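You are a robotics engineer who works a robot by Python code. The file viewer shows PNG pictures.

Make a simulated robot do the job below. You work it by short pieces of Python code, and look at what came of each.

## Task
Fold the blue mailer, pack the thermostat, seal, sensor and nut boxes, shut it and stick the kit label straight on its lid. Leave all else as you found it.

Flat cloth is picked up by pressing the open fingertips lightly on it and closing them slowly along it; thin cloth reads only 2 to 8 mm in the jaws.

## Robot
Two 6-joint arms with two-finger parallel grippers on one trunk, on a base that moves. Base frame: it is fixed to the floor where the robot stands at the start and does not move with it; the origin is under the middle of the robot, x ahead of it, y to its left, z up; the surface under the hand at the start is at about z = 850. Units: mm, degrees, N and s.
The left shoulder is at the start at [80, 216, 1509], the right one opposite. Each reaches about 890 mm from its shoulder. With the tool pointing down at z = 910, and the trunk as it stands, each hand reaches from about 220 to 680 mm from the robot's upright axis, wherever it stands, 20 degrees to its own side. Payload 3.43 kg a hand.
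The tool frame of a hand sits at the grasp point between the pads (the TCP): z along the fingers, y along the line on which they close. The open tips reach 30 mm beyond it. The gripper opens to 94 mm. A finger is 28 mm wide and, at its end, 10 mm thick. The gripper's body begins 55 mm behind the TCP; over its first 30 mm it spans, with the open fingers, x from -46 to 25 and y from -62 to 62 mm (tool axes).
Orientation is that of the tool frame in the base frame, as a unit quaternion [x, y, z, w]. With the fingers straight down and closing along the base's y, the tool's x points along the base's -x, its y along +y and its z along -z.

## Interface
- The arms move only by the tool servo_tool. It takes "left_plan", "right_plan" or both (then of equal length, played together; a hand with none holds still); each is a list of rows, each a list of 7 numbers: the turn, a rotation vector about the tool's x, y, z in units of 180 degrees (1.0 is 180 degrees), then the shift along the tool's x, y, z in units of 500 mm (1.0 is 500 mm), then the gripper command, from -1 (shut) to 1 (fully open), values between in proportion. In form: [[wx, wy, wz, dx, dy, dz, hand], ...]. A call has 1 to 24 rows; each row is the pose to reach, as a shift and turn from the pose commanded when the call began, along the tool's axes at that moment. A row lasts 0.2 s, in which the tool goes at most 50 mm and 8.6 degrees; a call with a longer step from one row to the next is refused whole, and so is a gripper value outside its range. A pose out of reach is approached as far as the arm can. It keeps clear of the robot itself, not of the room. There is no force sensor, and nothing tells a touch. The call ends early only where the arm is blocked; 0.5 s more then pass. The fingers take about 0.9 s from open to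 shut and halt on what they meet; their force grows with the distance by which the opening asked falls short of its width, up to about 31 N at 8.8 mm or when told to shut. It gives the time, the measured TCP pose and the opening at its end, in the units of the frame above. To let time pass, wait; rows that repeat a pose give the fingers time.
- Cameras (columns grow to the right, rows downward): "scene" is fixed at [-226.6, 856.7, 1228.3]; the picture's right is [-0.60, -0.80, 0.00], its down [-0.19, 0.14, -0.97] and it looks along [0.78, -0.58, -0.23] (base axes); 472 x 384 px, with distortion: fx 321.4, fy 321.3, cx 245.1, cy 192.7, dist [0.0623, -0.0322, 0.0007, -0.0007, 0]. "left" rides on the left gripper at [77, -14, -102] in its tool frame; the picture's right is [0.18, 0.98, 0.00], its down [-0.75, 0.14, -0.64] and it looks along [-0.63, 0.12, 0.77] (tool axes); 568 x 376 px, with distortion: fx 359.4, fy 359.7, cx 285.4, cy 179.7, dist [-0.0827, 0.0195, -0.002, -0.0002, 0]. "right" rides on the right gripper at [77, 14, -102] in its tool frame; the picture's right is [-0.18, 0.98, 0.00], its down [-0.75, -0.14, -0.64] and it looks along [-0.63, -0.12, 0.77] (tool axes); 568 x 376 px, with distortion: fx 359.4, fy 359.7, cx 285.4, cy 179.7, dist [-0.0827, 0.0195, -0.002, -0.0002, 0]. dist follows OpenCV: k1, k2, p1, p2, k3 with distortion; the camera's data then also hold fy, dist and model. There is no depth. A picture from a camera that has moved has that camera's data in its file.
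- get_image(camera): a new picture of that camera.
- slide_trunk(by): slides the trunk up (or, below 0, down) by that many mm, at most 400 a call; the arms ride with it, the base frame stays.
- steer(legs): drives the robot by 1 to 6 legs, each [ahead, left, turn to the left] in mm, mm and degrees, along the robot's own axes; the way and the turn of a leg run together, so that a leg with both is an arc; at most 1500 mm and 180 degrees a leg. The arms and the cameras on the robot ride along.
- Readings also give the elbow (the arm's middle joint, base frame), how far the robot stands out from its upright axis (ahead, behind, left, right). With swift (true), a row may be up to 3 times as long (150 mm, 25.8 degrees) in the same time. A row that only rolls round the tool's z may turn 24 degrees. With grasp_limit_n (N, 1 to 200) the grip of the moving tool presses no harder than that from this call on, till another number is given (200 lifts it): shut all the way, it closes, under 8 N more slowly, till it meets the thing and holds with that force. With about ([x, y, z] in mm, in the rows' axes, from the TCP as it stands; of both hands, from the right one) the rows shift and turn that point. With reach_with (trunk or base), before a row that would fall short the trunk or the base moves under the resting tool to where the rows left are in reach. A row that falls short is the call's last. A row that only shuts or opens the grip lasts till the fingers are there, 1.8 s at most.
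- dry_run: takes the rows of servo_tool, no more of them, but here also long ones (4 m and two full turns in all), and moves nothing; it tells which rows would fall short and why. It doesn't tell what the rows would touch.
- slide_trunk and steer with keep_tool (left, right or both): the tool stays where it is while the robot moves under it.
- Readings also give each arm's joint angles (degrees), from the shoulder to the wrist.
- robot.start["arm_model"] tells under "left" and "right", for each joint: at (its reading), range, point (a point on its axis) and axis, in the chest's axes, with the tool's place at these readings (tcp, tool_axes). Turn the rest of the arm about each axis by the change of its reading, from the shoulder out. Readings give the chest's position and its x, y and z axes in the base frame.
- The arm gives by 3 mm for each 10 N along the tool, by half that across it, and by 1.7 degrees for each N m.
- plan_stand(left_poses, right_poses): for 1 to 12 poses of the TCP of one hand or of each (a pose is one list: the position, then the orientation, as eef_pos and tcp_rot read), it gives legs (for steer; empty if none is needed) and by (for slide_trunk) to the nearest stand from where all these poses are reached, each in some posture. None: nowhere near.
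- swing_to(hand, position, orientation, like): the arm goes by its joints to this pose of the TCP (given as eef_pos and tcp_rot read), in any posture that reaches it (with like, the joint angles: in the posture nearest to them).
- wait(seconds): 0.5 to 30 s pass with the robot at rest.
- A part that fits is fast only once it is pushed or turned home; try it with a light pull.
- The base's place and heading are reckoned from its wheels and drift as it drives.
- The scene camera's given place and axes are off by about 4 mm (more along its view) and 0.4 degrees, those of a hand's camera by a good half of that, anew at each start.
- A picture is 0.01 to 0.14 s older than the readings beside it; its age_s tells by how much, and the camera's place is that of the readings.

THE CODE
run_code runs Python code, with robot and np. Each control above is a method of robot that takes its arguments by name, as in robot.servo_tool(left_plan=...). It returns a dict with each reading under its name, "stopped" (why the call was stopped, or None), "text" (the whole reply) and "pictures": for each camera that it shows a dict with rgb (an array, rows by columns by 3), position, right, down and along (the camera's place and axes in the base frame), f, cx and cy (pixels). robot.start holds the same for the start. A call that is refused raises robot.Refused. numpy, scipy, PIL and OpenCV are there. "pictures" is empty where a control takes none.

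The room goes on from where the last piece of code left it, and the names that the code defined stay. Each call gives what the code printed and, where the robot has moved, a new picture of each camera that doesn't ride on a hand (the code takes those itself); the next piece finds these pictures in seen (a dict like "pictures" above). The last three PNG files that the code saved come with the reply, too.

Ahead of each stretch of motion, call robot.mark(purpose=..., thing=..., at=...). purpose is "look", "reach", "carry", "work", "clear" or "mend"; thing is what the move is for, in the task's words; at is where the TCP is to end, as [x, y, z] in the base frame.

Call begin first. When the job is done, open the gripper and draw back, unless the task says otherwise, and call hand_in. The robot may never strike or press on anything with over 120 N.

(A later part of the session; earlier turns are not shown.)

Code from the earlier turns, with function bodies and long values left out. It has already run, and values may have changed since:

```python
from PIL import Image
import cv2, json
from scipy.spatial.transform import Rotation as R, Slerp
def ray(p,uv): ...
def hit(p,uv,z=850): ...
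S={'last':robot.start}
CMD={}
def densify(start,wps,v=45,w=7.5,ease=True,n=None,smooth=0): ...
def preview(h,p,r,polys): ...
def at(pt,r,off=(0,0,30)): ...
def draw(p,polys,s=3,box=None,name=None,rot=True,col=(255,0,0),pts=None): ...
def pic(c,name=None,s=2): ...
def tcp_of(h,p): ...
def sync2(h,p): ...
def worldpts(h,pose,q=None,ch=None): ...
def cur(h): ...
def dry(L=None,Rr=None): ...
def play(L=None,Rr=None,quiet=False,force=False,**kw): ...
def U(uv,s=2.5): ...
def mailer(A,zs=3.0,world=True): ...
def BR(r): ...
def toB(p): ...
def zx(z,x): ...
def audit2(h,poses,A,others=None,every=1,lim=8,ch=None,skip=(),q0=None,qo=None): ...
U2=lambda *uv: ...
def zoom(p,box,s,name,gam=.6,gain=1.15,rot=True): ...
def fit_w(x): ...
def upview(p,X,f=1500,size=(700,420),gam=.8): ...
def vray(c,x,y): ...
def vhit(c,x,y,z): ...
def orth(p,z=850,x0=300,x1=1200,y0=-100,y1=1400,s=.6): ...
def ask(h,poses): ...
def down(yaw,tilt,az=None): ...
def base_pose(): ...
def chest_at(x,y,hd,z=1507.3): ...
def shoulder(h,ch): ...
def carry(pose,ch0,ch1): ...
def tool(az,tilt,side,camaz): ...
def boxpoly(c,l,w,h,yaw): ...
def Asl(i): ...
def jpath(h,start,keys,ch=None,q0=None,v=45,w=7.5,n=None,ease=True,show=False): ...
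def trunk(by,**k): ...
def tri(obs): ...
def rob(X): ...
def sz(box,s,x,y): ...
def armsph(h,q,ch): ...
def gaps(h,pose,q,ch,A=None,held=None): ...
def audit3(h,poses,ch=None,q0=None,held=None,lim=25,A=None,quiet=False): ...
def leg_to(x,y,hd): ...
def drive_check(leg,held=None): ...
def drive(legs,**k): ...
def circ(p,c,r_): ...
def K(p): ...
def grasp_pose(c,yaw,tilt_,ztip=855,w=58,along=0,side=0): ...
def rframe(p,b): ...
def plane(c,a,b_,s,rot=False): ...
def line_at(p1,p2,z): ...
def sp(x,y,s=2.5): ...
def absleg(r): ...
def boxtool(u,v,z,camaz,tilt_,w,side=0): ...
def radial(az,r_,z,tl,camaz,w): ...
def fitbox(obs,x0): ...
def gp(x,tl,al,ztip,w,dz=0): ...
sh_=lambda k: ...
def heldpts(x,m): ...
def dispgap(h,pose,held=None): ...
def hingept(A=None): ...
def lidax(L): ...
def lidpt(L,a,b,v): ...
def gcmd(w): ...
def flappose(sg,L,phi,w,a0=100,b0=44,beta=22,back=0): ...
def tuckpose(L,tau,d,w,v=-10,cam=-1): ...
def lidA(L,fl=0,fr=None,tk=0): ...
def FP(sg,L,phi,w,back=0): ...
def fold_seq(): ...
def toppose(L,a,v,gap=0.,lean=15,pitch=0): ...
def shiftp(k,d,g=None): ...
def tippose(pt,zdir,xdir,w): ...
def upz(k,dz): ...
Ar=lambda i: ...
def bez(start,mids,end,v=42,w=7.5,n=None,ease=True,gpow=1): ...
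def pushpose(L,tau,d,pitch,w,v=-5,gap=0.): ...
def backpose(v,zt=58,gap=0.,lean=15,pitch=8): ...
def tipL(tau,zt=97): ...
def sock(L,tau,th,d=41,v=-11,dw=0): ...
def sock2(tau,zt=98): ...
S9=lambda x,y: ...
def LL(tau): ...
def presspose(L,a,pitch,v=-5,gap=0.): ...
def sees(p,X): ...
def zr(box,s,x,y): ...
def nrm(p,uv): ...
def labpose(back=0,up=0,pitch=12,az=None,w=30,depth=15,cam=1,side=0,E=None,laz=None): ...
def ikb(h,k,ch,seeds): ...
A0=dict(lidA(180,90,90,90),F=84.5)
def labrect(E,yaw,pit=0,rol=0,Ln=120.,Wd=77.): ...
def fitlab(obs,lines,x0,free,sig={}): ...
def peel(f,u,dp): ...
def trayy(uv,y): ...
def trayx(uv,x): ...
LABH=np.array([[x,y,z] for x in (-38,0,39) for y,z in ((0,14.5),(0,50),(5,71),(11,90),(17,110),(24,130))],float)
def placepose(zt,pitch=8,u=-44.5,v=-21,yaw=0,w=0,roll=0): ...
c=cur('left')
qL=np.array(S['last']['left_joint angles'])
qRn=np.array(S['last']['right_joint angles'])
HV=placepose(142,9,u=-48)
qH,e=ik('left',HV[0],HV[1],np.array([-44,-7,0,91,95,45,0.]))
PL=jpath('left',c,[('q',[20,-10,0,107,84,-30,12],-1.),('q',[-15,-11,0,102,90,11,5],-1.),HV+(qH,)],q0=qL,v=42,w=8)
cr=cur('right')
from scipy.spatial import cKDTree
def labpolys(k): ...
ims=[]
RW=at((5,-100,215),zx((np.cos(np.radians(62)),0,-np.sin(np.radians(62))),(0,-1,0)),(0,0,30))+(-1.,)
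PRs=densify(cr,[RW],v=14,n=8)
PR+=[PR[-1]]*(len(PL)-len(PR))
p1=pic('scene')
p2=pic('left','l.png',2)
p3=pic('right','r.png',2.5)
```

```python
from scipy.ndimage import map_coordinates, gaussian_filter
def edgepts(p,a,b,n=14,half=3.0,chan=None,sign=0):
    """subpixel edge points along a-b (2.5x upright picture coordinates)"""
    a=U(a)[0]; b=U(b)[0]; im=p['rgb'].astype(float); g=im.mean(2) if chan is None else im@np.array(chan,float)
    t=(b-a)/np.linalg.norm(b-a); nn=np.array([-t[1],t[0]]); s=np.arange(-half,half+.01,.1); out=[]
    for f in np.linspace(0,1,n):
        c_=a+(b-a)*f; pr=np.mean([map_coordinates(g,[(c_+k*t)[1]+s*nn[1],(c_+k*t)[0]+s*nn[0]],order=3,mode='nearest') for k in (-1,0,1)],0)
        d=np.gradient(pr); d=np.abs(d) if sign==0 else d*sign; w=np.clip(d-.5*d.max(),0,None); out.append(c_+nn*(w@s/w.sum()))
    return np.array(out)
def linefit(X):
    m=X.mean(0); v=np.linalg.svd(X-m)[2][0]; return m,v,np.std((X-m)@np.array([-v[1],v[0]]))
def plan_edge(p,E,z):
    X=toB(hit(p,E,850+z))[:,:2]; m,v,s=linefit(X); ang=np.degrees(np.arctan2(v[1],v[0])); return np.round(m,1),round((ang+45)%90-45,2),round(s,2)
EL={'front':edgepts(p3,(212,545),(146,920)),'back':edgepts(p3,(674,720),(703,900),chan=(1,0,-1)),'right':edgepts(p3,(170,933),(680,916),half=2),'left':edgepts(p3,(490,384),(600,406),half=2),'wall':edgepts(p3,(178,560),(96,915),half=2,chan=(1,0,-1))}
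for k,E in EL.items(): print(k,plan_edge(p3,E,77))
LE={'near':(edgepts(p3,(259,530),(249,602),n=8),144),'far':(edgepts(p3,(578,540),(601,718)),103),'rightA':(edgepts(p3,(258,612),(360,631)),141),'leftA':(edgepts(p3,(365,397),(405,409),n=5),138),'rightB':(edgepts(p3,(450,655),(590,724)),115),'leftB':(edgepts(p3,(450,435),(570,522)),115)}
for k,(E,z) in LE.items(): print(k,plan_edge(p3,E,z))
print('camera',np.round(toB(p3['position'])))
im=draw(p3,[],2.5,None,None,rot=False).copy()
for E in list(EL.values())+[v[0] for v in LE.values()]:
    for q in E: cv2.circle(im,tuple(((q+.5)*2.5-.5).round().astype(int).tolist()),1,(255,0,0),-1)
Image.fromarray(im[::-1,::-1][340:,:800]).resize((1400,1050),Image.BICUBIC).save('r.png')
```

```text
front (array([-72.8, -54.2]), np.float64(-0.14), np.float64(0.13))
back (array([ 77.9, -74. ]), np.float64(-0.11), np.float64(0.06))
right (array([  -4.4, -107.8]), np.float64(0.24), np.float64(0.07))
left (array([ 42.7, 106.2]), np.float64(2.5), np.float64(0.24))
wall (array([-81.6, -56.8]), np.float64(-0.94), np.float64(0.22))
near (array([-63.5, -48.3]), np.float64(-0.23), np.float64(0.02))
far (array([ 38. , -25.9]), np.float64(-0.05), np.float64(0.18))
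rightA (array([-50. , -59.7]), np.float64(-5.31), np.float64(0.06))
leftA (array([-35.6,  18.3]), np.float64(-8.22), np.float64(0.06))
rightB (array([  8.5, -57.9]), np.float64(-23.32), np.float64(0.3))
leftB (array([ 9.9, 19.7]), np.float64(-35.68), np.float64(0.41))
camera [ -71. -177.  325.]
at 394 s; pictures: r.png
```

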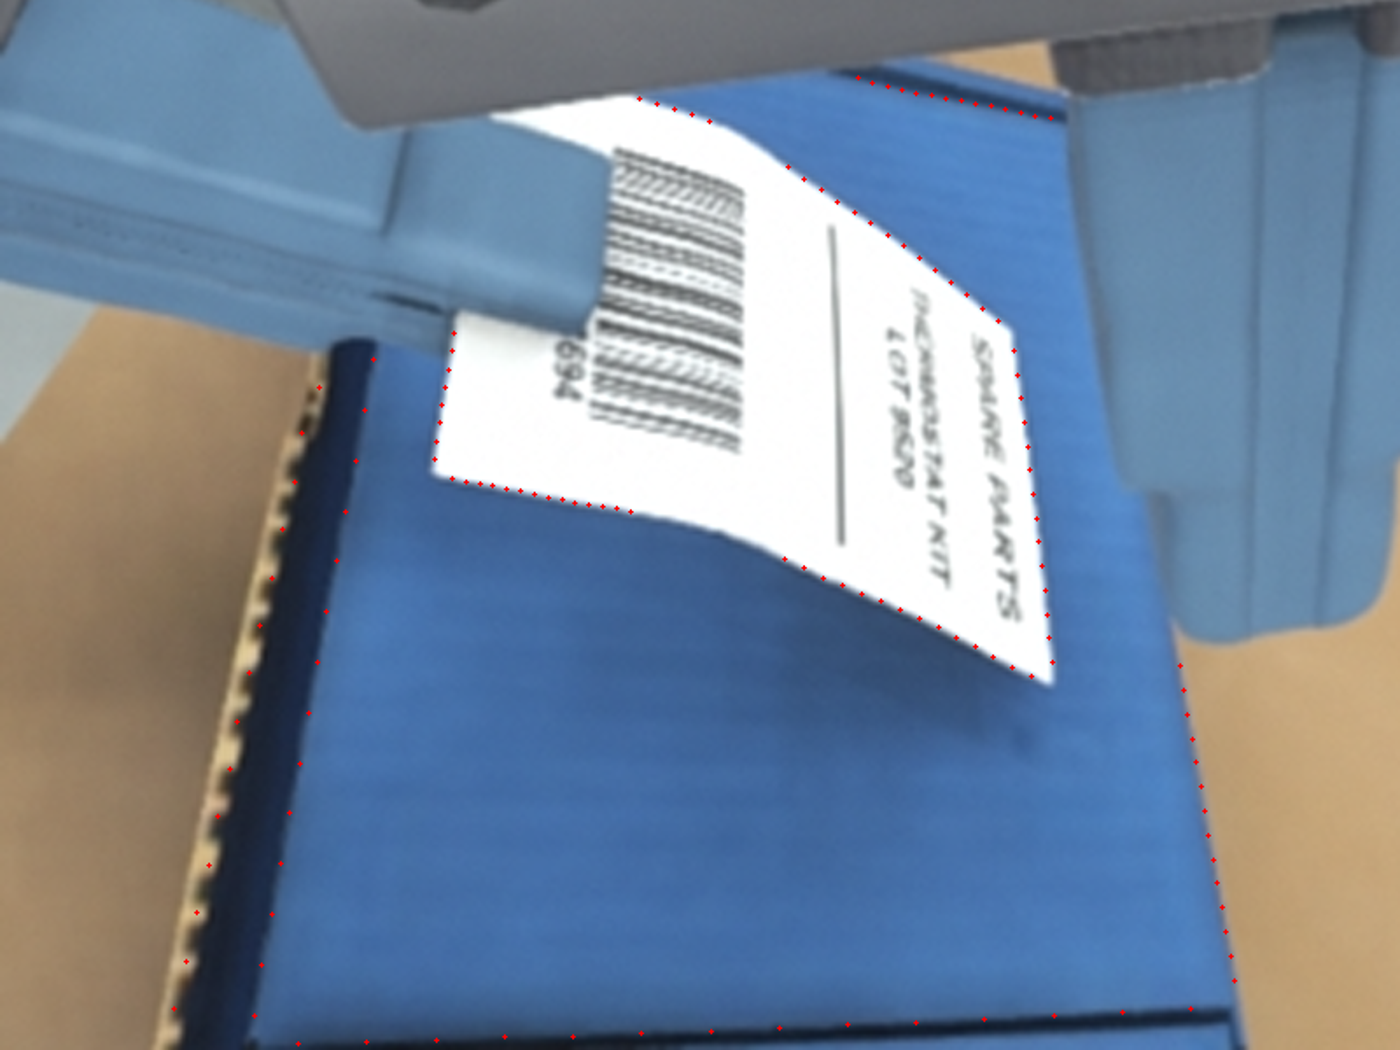

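```python
for z in (94,98,102,106):
    a=toB(hit(p3,U((577,529)),850+z))[0]; b=toB(hit(p3,U((602,730)),850+z))[0]; print(z,np.round(a,1),np.round(b,1),round(np.linalg.norm(a-b),1))
for z in (140,144): print('near right',np.round(toB(hit(p3,U((248,610)),850+z))[0],1))
# left camera plane through the far edge, cut with the right camera's rays
d1=ray(p2,U2(506,565))[0]; d2=ray(p2,U2(457,748))[0]; n=np.cross(d1,d2)
for uv in ((577,529),(602,730)):
    d=ray(p3,U(uv))[0]; t=(p2['position']-p3['position'])@n/(d@n); print('tri',np.round(toB(p3['position']+t*d),1))
c=cur('left'); print('left tip',np.round(toB(c[0]+c[1].apply([0,0,30])),1))
# lid height seen by the left camera: front crease and back edge
for nm,a,b,u in (('front',(338,263),(57,750),-72.8),('back',(497,520),(430,750),77.9)):
    o=toB(p2['position'])
    for uv in (a,b):
        d=toB(p2['position']+ray(p2,U2(*uv))[0])-o; print(nm,np.round(o+d*(u-o[0])/d[0],1))
# profile of the right edge
for uv in [(248,610),(300,620),(340,627),(375,635),(415,643),(460,660),(500,679),(550,703),(602,730)]:
    o=toB(p3['position']); d=toB(p3['position']+ray(p3,U(uv))[0])-o; print(np.round(o+d*(-59.3-o[1])/d[1],1))
```

```text
94 [41.9 20.9 94. ] [ 42.1 -56.9  94. ] 77.7
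98 [40.  17.4 98. ] [ 40.1 -58.9  98. ] 76.4
102 [ 38.  14. 102.] [ 38.2 -61.  102. ] 75.0
106 [ 36.   10.6 106. ] [ 36.2 -63.1 106. ] 73.7
near right [-63.  -57.5 140. ]
near right [-63.2 -60.1 144. ]
tri [ 36.9  12.1 104.2]
tri [ 37.6 -61.6 103.2]
left tip [-48.5 -20.4 141.9]
front [-72.8  30.9  77.3]
front [-72.8 -87.3  77.1]
back [77.9 47.5 81.3]
back [ 77.9 -45.4  80. ]
[-63.1 -59.3 142.8]
[-52.  -59.3 141.1]
[-43.2 -59.3 140. ]
[-34.9 -59.3 138.2]
[-25.2 -59.3 136.6]
[-12.5 -59.3 130.8]
[  0.3 -59.3 123.3]
[ 18.1 -59.3 112.7]
[ 39.8 -59.3  98.7]
at 394 s; pictures: none, as the robot has not moved
```

```python
c=cur('left'); T0=toB(c[0]+c[1].apply([0,0,30]))
def lmove(u,z,dv=-.6,g=-1.): return (c[0]+BR(R.identity()).apply([u-T0[0],dv,z-T0[2]]),c[1],g)
PL=[lmove(-42,139,-.3),lmove(-33,131),lmove(-30,123),lmove(-31,117),lmove(-35,109),lmove(-38,100),lmove(-39.3,95),lmove(-39.5,93.5)]
cr=cur('right'); RH=presspose(180,74.6-49,62,v=-21.5,gap=16)
PR=bez(cr,[(35,-45,185),(52,-21.5,140)],RH,v=28,n=8)
audit2('left',PL,A0,PR,q0=np.array(S['last']['left_joint angles']),lim=8); audit2('right',PR,A0,PL,q0=np.array(S['last']['right_joint angles']),lim=8)
print([np.round(toB(k[0]+k[1].apply([0,0,30]))) for k in PR])
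robot.mark(purpose='carry',thing='kit label onto the lid',at=[float(x) for x in PL[-1][0]])
r=play(PL,PR)
p1=pic('scene'); p2=pic('left','l.png',2); p3=pic('right','r.png',2.5); sync2('left',p2); sync2('right',p3)
zoom(p1,(300,150,440,245),8,'s.png',gam=.7,gain=1.1,rot=False)
```

```text
l 7 [-69. -21.  98.]  ['f+-Lid 7', 'f+-Tuck 8']
left 8 rows, ik 0.0 min [-42.  -7.   0.  80.  88.  41.  -1.] max [-40.  -5.   0.  91.  97.  43.  11.] step 3.0 end [-41.  -5.   0.  80.  88.  43.  11.]
right 8 rows, ik 0.0 min [-28.  19.   0.  74. -12. -95. -72.] max [-23.  25.   0. 103. -10. -73. -63.] step 5.0 end [-28.  25.   0.  74. -12. -73. -63.]
[array([ 14., -84., 205.]), array([ 23., -69., 193.]), array([ 31., -55., 180.]), array([ 39., -42., 164.]), array([ 46., -33., 147.]), array([ 51., -26., 128.]), array([ 55., -22., 107.]), array([ 56., -22.,  97.])]
dry: every row is in reach 
t=395.7 stop=None
 l [ 410.1 -216.6  946.5] w=0.3 err=[ 0.5 -1.6 -1.6] 0.2deg q=[-41.  -5.   0.  80.  88.  42.  11.]
 r [ 520.7 -207.8  974.7] w=0.0 err=[ 0.  -0.9  1.4] 0.4deg q=[-28.  25.   0.  74. -12. -74. -63.]
reading vs picture [-1.3 -1.4 -2.5] [-0.2  0.1  0. ]
reading vs picture [ 0.4 -0.5 -0.3] [ 0. -0.  0.]
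at 396 s; pictures: scene, l.png, r.png, s.png
```

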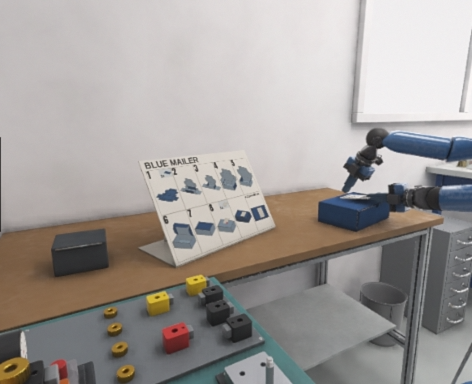

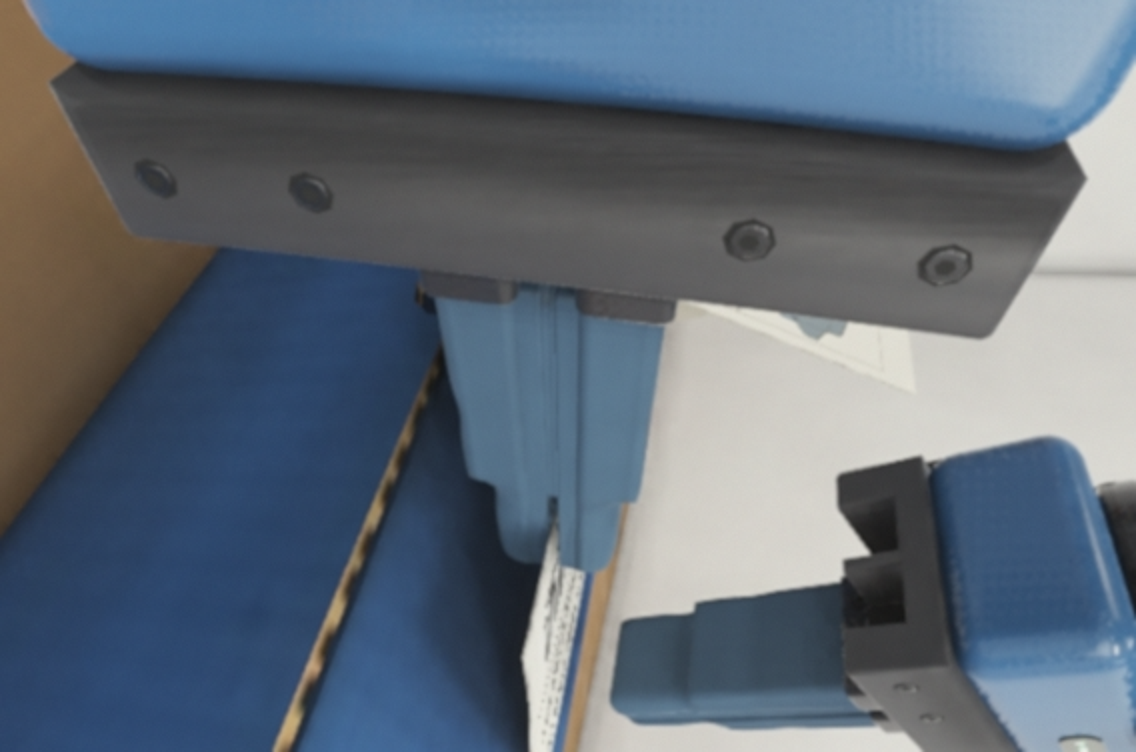

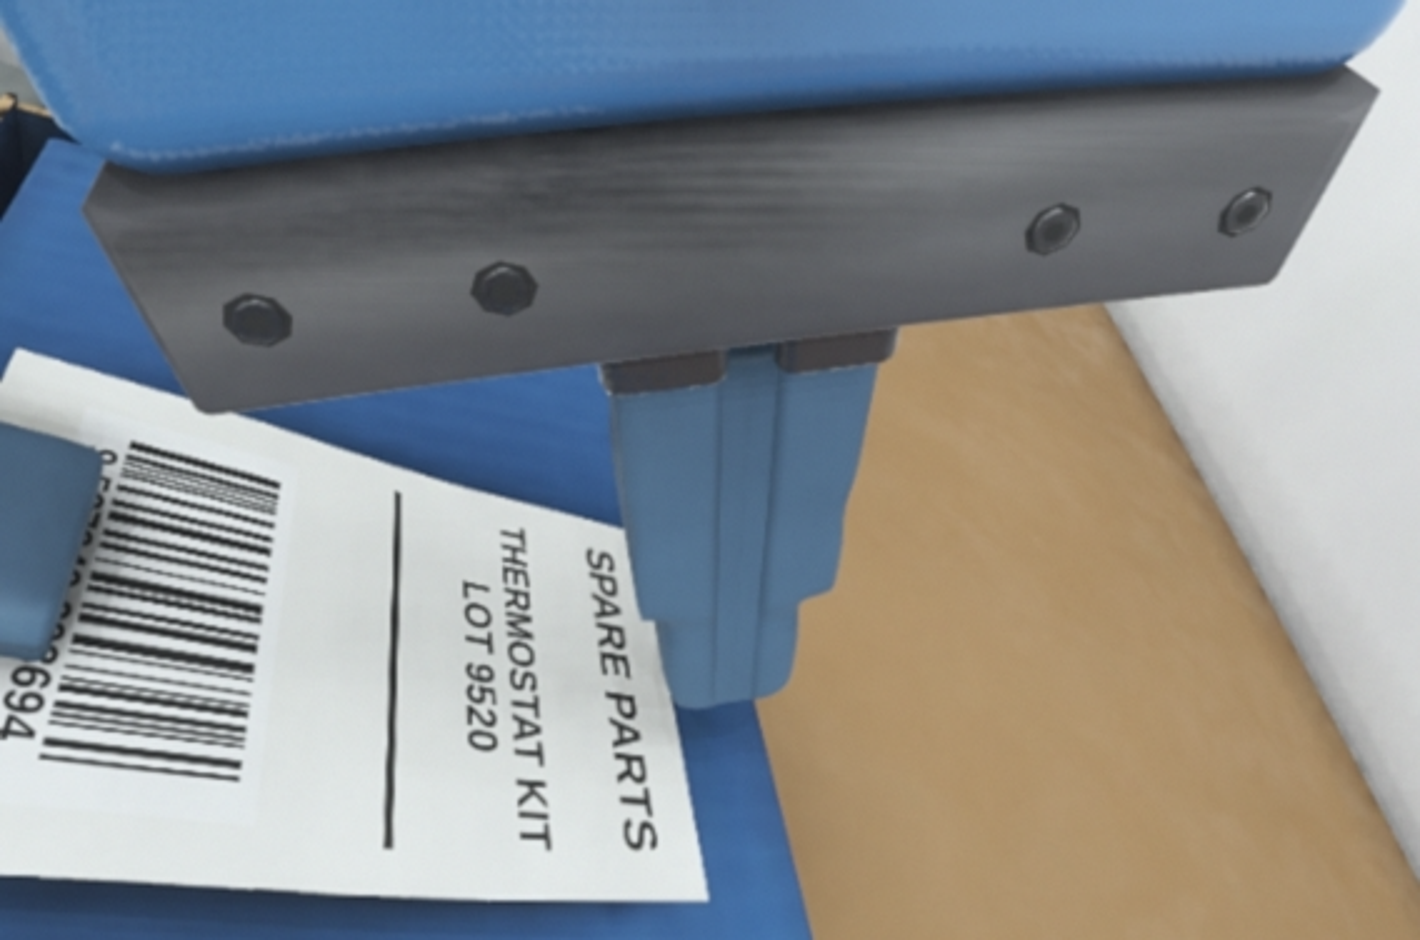

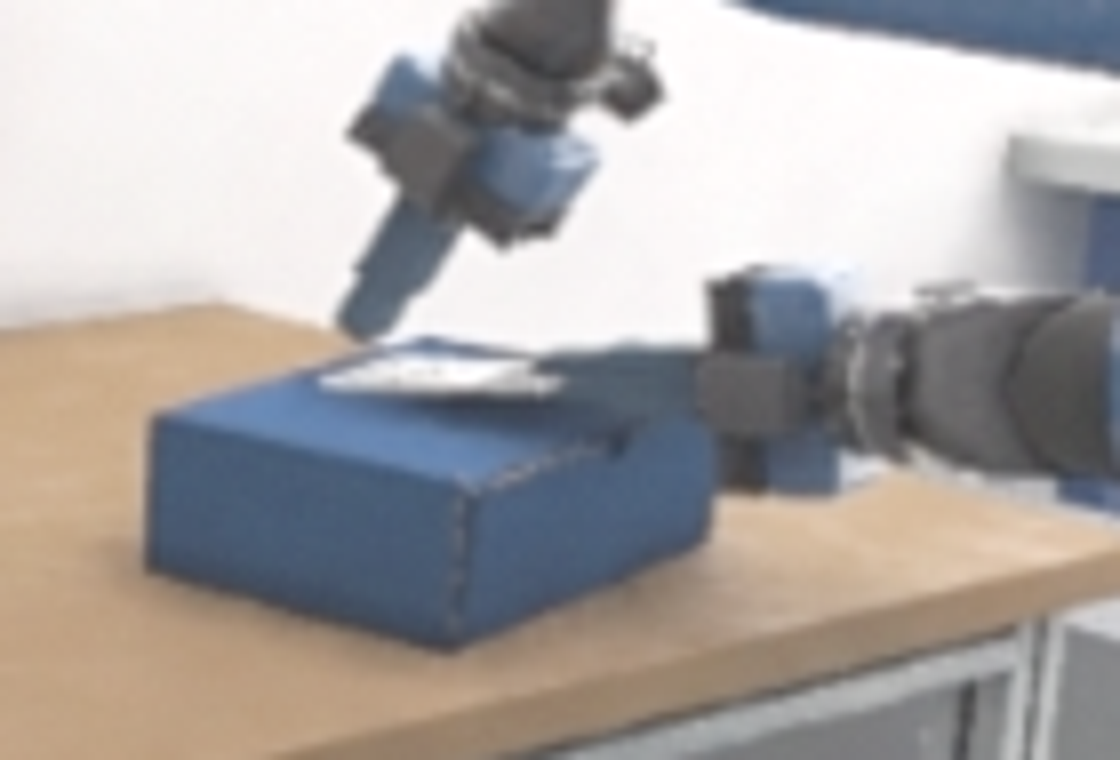

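```python
Ef=edgepts(p3,(680,725),(707,890)); Eb=edgepts(p3,(758,715),(810,930),chan=(1,0,-1)); Er=edgepts(p3,(560,899),(695,901)); El=edgepts(p3,(480,492),(612,524)); Ec=edgepts(p3,(46,146),(6,210),n=6)
for z in (76,78,80): print(z,'far',plan_edge(p3,Ef,z),'back',plan_edge(p3,Eb,z),'right',plan_edge(p3,Er,z+.7),'left',plan_edge(p3,El,z+.7),'front',plan_edge(p3,Ec,z))
print('lid corner',np.round(toB(hit(p3,U((50,140)),927))[0],1),'near left',np.round(toB(hit(p3,U((17,348)),850+95))[0],1))
cr=cur('right'); print('right tip',np.round(toB(cr[0]+cr[1].apply([0,0,30])),1))
```

```text
76 far (array([ 58.4, -43.5]), np.float64(-0.25), np.float64(0.04)) back (array([ 76.8, -46. ]), np.float64(-0.12), np.float64(0.03)) right (array([ 43.7, -59.2]), np.float64(-2.38), np.float64(0.01)) left (array([37.1, 18.5]), np.float64(-6.41), np.float64(0.05)) front (array([-71.5,  84.6]), np.float64(0.14), np.float64(0.02))
78 far (array([ 57.2, -44.4]), np.float64(-0.25), np.float64(0.04)) back (array([ 75.3, -46.8]), np.float64(-0.12), np.float64(0.03)) right (array([ 42.7, -59.8]), np.float64(-2.38), np.float64(0.01)) left (array([36.2, 16.6]), np.float64(-6.41), np.float64(0.05)) front (array([-70.7,  81.8]), np.float64(0.14), np.float64(0.02))
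80 far (array([ 56. , -45.2]), np.float64(-0.25), np.float64(0.03)) back (array([ 73.8, -47.6]), np.float64(-0.12), np.float64(0.03)) right (array([ 41.7, -60.4]), np.float64(-2.38), np.float64(0.01)) left (array([35.3, 14.8]), np.float64(-6.41), np.float64(0.05)) front (array([-69.9,  79. ]), np.float64(0.14), np.float64(0.02))
lid corner [-70.7  98.6  77. ] near left [-53.8  15.3  95. ]
right tip [ 56.1 -22.   98.4]
at 396 s; pictures: none, as the robot has not moved
```

```python
VP=-21.5
def pp(u,gap,pitch=62): return presspose(180,74.6-u,pitch,v=VP,gap=gap)
PR=[pp(48.5,7),pp(48,-2),pp(48,-6.5)]
robot.mark(purpose='work',thing='press the kit label onto the lid',at=[float(x) for x in PR[-1][0]])
r=play(None,PR)
p1=pic('scene'); p2=pic('left','l.png',2); p3=pic('right','r.png',2.5)
t=tcp_of('right',p3); print(np.round(t[0]-CMD['right'][0],1))
zoom(p2,(200,0,330,130),7,'l2.png',gam=.7,gain=1.1)
```

```text
dry: every row is in reach 
t=396.6 stop=None
 l [ 410.6 -216.   947.6] w=0.3 err=[-0.2 -0.1 -0.1] 0.2deg q=[-41.  -4.   0.  80.  88.  42.  11.]
 r [ 520.1 -205.1  957.2] w=0.0 err=[0.4 1.9 6.4] 0.6deg q=[-28.  25.   0.  70. -13. -70. -62.]
[1.3 1.7 8.7]
at 397 s; pictures: scene, l.png, r.png, l2.png
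```

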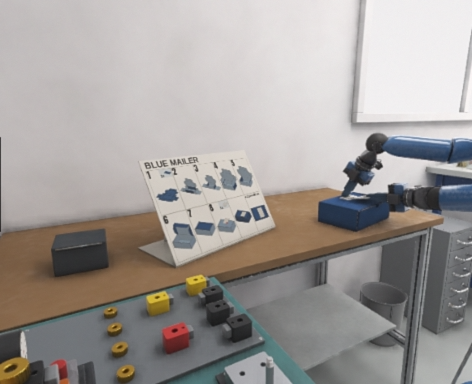

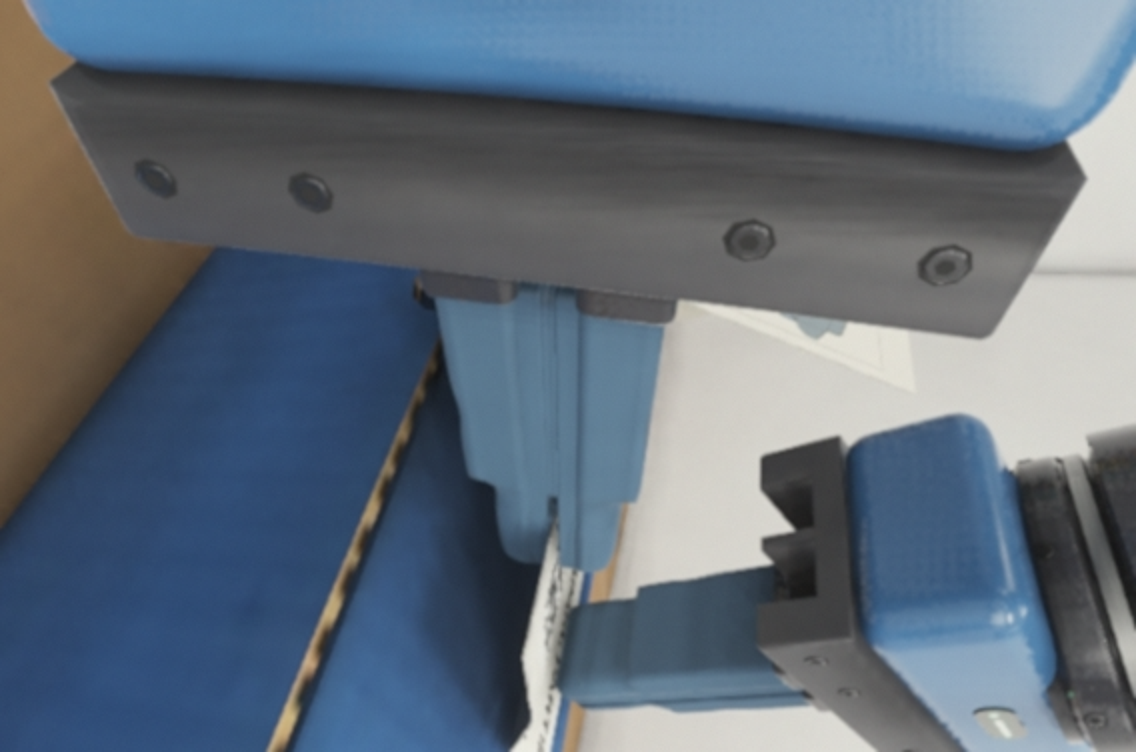

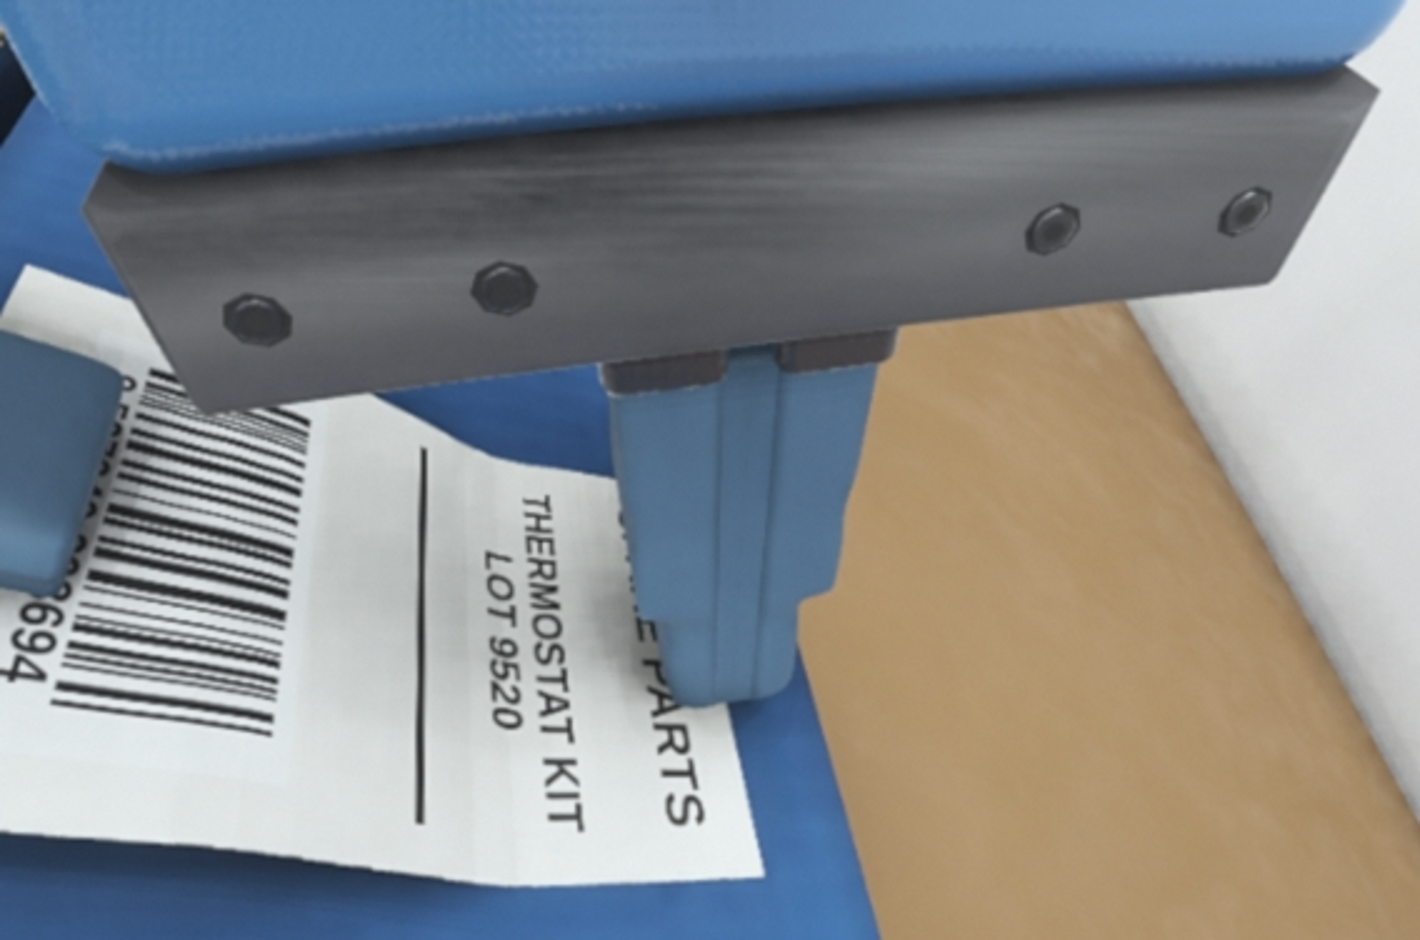

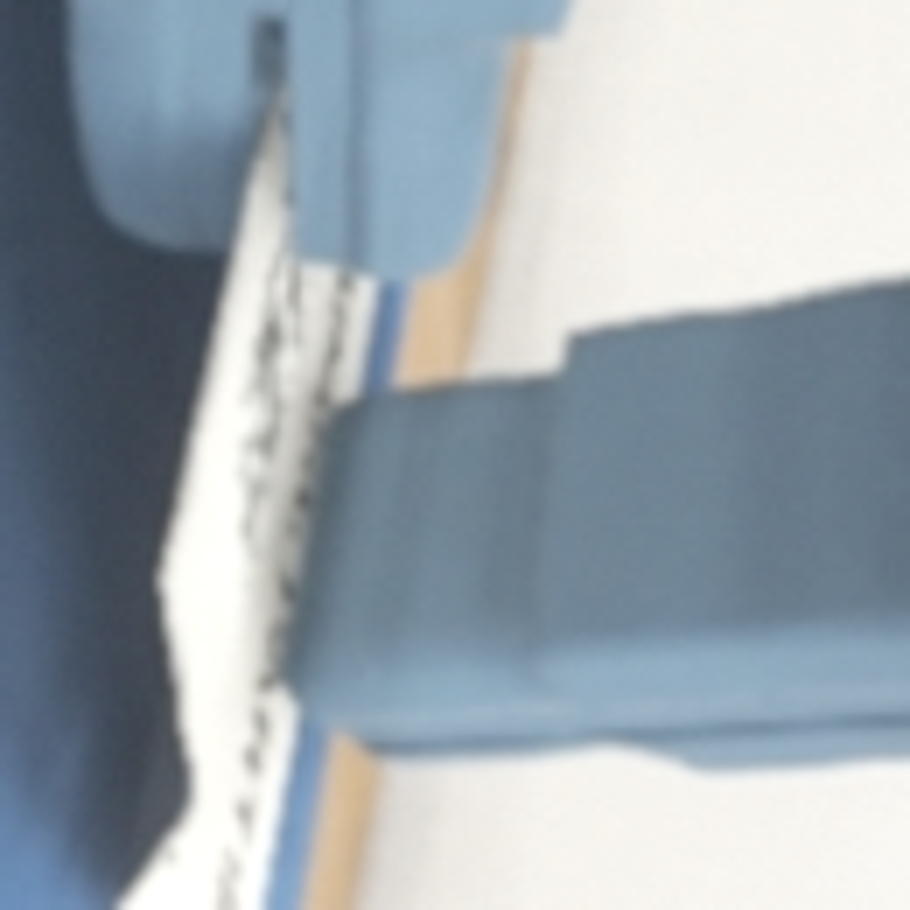

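```python
c=cur('left'); T0=toB(c[0]+c[1].apply([0,0,30])); print(np.round(T0,1))
def lm(du,dz,w,dv=0): return (c[0]+BR(R.identity()).apply([du,dv,dz]),c[1],gcmd(w))
PL=[lm(0,.5,7),lm(0,2.5,10),lm(-7,4,10),lm(-22,6.5,10),lm(-46,12,14),lm(-72,26,36,8),lm(-92,48,64,24),lm(-102,66,90,42),lm(-105,72,94,50)]
audit2('left',PL,A0,cur('right'),q0=np.array(S['last']['left_joint angles']),lim=8); print(dry(PL))
```

```text
[-38.4 -22.   93.1]
   l 0 [-68. -22.  98.]  ['f+-F 7', 'f+-Lid 4', 'f+-Tuck 5', 'f+-OTHER 30', 'f--OTHER 14']
   l 1 [-68. -22. 100.]  ['f+-F 7', 'f+-Lid 4', 'f+-Tuck 5', 'f+-OTHER 29', 'f--OTHER 10']
   l 2 [-75. -22. 102.]  ['f+-F 7', 'f+-Lid 7', 'f+-Tuck 7', 'f+-OTHER 29', 'f--OTHER 10']
   l 3 [-90. -22. 104.]  ['f--OTHER 20']
left 9 rows, ik 0.0 min [-53. -24.   0.  81.  88.  42.  -2.] max [-41.  -4.   0. 110.  98.  54.  11.] step 8.0 end [-51. -24.   0. 110.  98.  53.  -2.]
dry: every row is in reach 
True
at 397 s; pictures: scene
```

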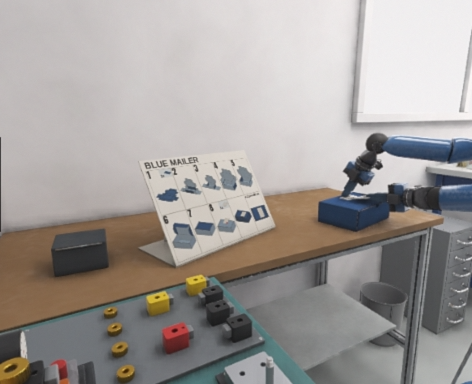

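```python
PL=[lm(0,.5,7),lm(0,2.5,9),lm(-7,3.5,9),lm(-22,5.5,9),lm(-44,9,10,3),lm(-64,17,22,20),lm(-76,30,42,52),lm(-80,45,62,92),lm(-79,58,80,132),lm(-76,67,94,164),lm(-75,70,94,176)]
Q=audit2('left',PL,A0,cur('right'),q0=np.array(S['last']['left_joint angles']),lim=8)
audit2('right',[pp(u,0) for u in (26,6,-13,-31,-48)],A0,PL[-1],q0=np.array(S['last']['right_joint angles']),lim=1,qo=Q[-1]); print(dry(PL))
```

```text
l 0 [-68. -22.  98.]  ['f+-F 7', 'f+-Lid 4', 'f+-Tuck 5', 'f+-OTHER 30', 'f--OTHER 14']
   l 1 [-68. -22. 100.]  ['f+-F 8', 'f+-Lid 5', 'f+-Tuck 6', 'f+-OTHER 29', 'f--OTHER 11']
   l 2 [-75. -22. 101.]  ['f+-F 7', 'f+-Lid 7', 'f+-Tuck 7', 'f+-OTHER 29', 'f--OTHER 11']
   l 3 [-90. -22. 103.]  ['f--OTHER 21']
left 11 rows, ik 0.0 min [-48. -31.   0.  81.  88.  13.  -7.] max [-11.  -4.   0. 114.  99.  49.  11.] step 11.0 end [-11. -31.   0. 114.  99.  13.  -7.]
   r 0 [ 19. -22. 107.]  ['f+-Lid 1']
   r 1 [ -1. -22. 107.]  ['f+-Lid 1']
   r 2 [-20. -22. 107.]  ['f+-Lid 1']
   r 3 [-38. -22. 107.]  ['f+-Lid 1']
   r 4 [-55. -22. 107.]  ['f+-Lid 1']
right 5 rows, ik 0.0 min [-33.  11.   0.  76. -15. -78. -62.] max [-29.  21.   0.  92. -13. -73. -58.] step 5.0 end [-33.  11.   0.  92. -15. -78. -58.]
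dry: every row is in reach 
True
at 397 s; pictures: scene
```

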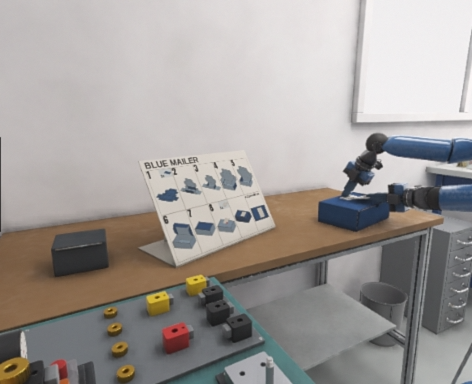

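```python
PL=PL[:7]+[lm(-79,45,62,92),lm(-74,58,80,134),lm(-66,68,94,170),lm(-62,72,94,184)]
robot.mark(purpose='clear',thing='kit label',at=[float(x) for x in PL[-1][0]])
r=play(PL)
p1=pic('scene'); p2=pic('left'); p3=pic('right','r.png',2.5); sync2('left',p2)
zoom(p1,(300,150,440,245),8,'s.png',gam=.7,gain=1.1,rot=False)
```

```text
dry: every row is in reach 
t=400.0 stop=None
 l [ 332.5  -38.2 1019.8] w=93.8 err=[-2.4 -1.   0.1] 0.2deg q=[ -7. -30.   0. 113. 107.   9. -16.]
 r [ 520.2 -205.   957.2] w=0.0 err=[0.5 2.  6.4] 0.7deg q=[-28.  25.   0.  70. -13. -70. -62.]
reading vs picture [ 0.4 -0.  -1.2] [-0.2  0.3 -0. ]
at 400 s; pictures: scene, r.png, s.png
```

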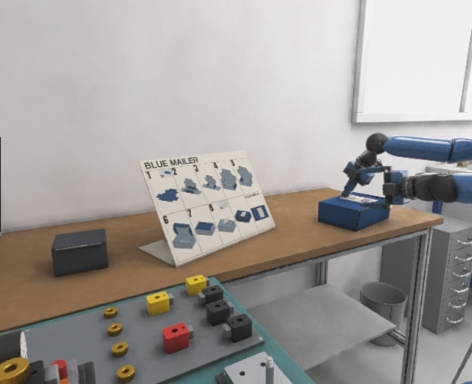

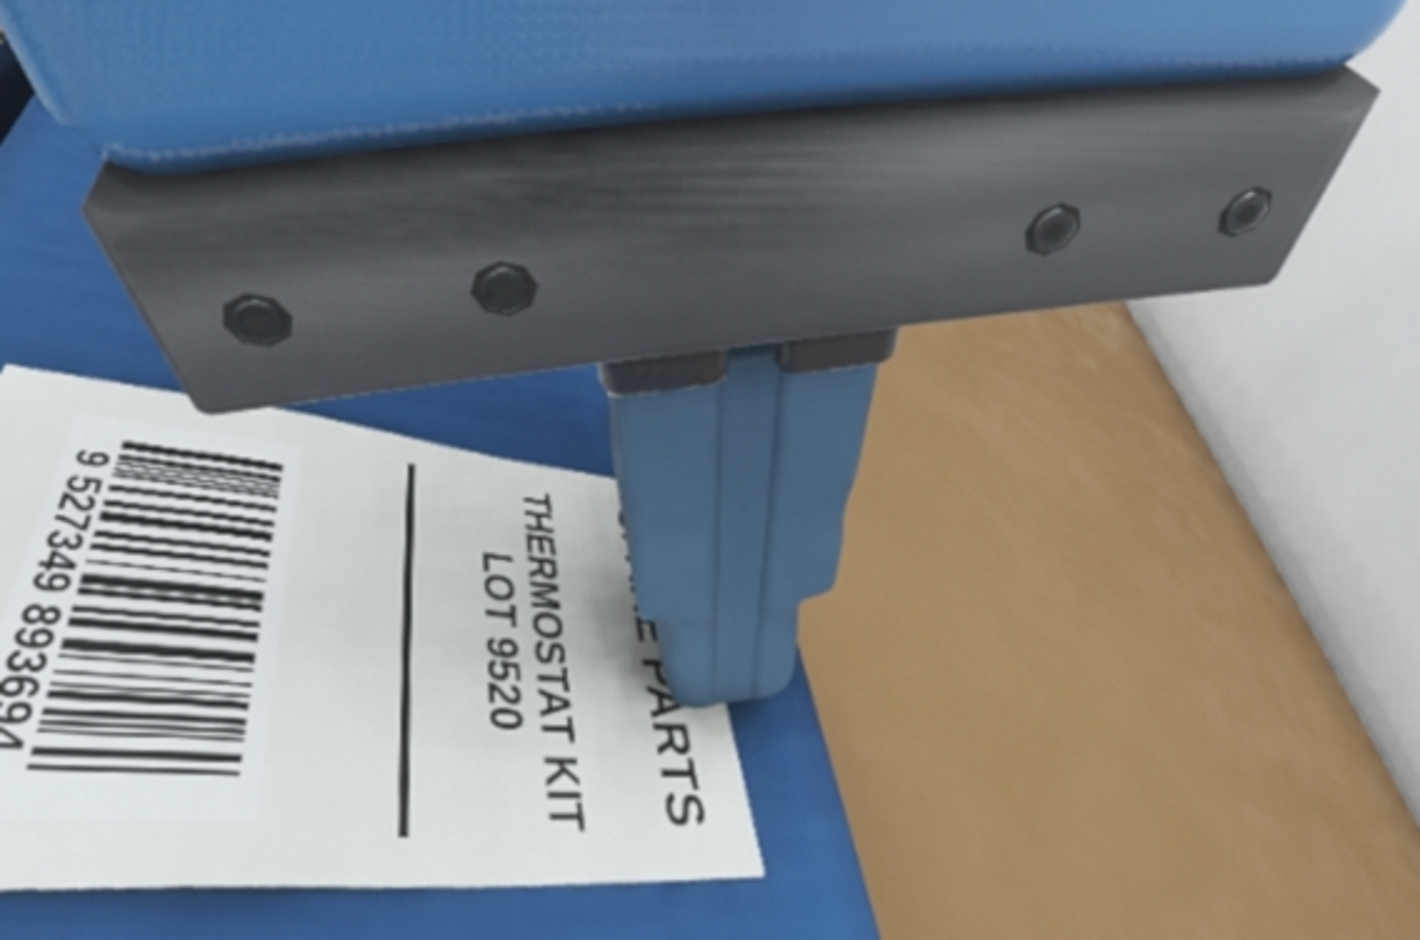

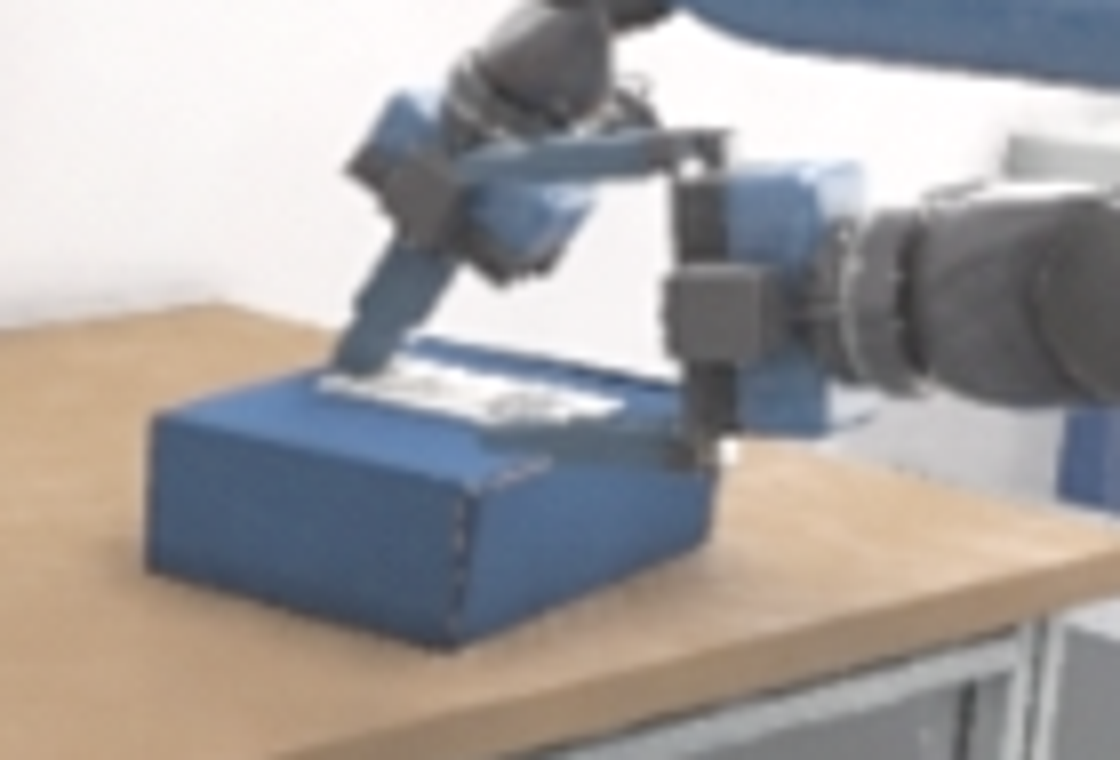

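```python
PR=[]; prev=48
for u,g in ((23,-3.),(5,-3.5),(-13,-4.)):
    PR+=[pp(prev-1,6),pp(u+2,7),pp(u,g+.5),pp(u,g)]; prev=u
robot.mark(purpose='work',thing='press the kit label onto the lid',at=[float(x) for x in pp(-48,0)[0]])
r=play(None,PR)
p1=pic('scene'); p3=pic('right','r.png',2.5); p2=pic('left','l.png',2)
t=tcp_of('right',p3); print(np.round(t[0]-CMD['right'][0],1))
```

```text
dry: every row is in reach 
t=402.5 stop=None
 l [ 334.   -38.9 1019.5] w=93.8 err=[ 1.7 -0.7 -0.9] 0.2deg q=[ -7. -30.   0. 113. 108.   9. -16.]
 r [ 457.5 -209.9  956.6] w=0.0 err=[-1.3  1.8  3.3] 0.5deg q=[-32.  16.   0.  84. -15. -76. -59.]
[-1.   3.8  3.4]
at 403 s; pictures: scene, r.png, l.png
```

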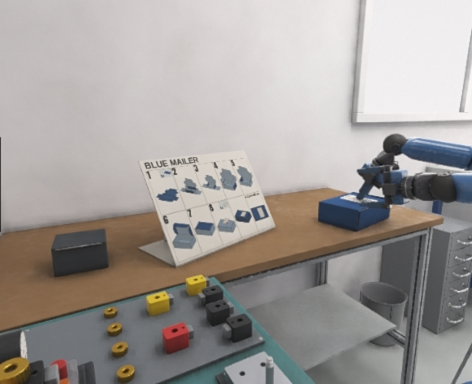

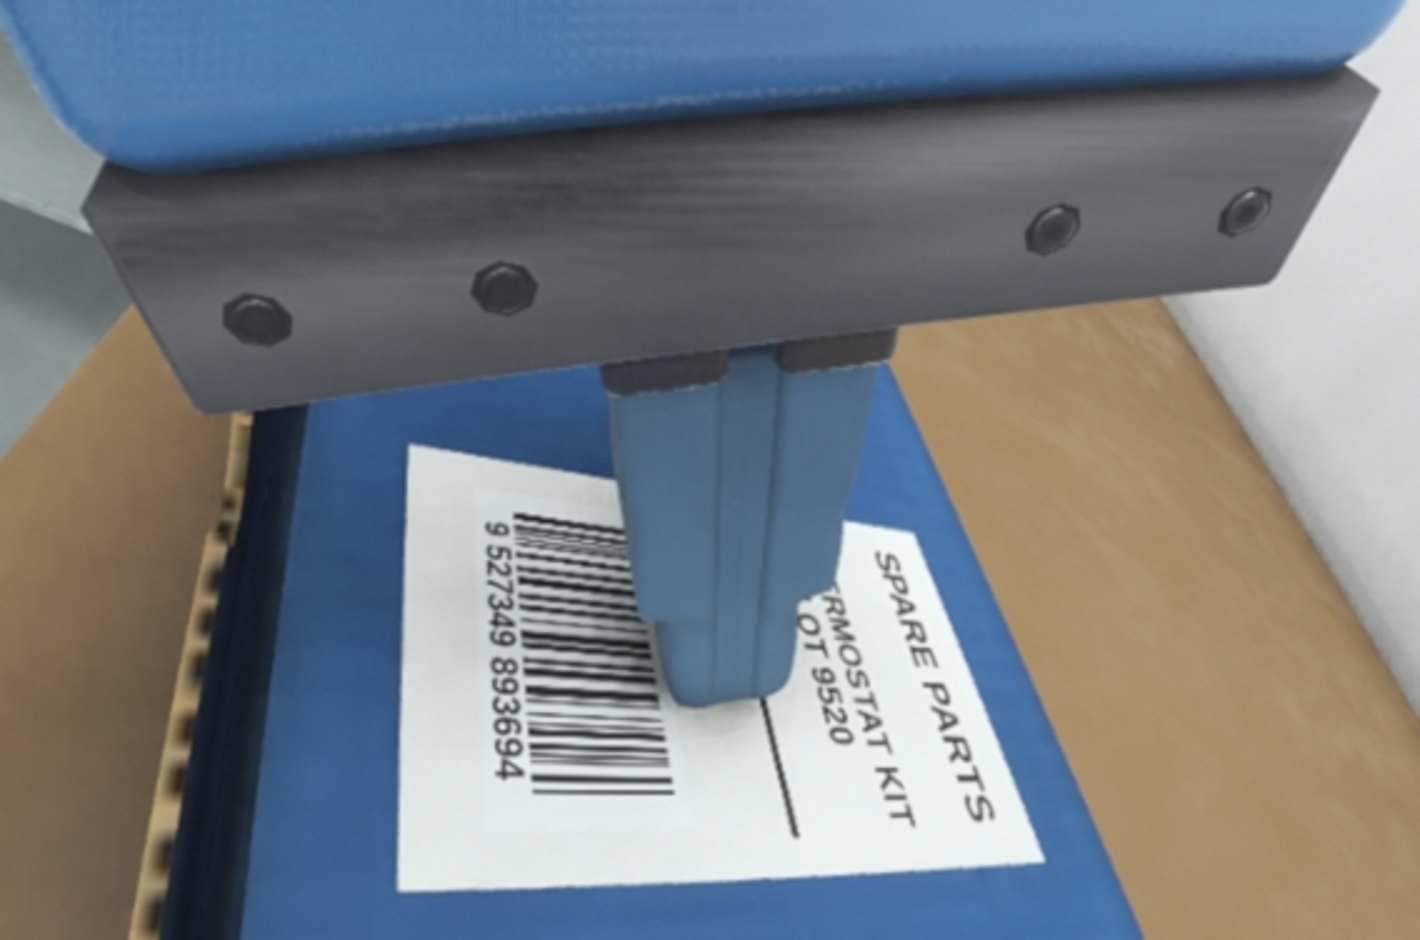

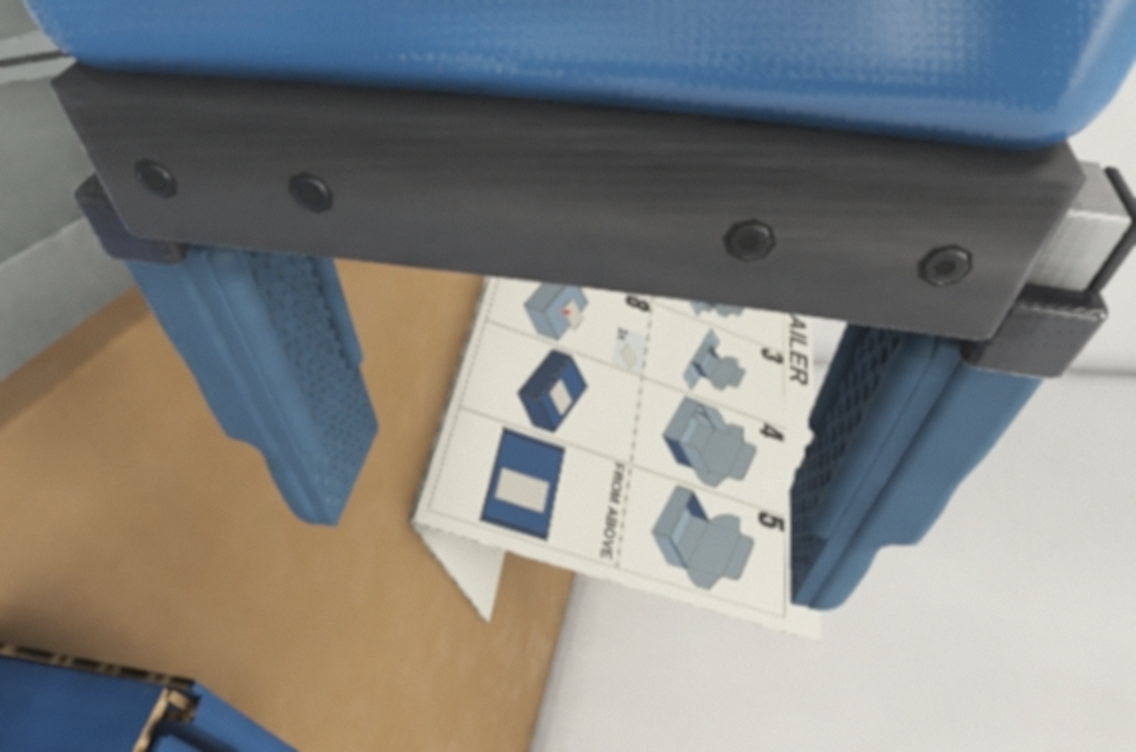

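```python
PR=[]; prev=-13
for u,g in ((-30,-5.),(-47,-5.5)):
    PR+=[pp(prev-1,5),pp(u+2,6),pp(u,g+.5),pp(u,g)]; prev=u
r=play(None,PR)
p1=pic('scene'); p3=pic('right','r.png',2.5)
t=tcp_of('right',p3); print(np.round(t[0]-CMD['right'][0],1))
zoom(p1,(300,150,440,245),8,'s.png',gam=.7,gain=1.1,rot=False)
```

```text
dry: every row is in reach 
t=404.2 stop=None
 l [ 333.7  -38.9 1019.6] w=93.8 err=[ 1.4 -0.7 -0.8] 0.2deg q=[ -7. -30.   0. 113. 108.   9. -16.]
 r [ 424.6 -212.4  956.3] w=0.0 err=[-0.3  1.9  4.5] 0.6deg q=[-34.  11.   0.  91. -15. -78. -58.]
[-1.   1.7  3.5]
at 404 s; pictures: scene, r.png, s.png
```

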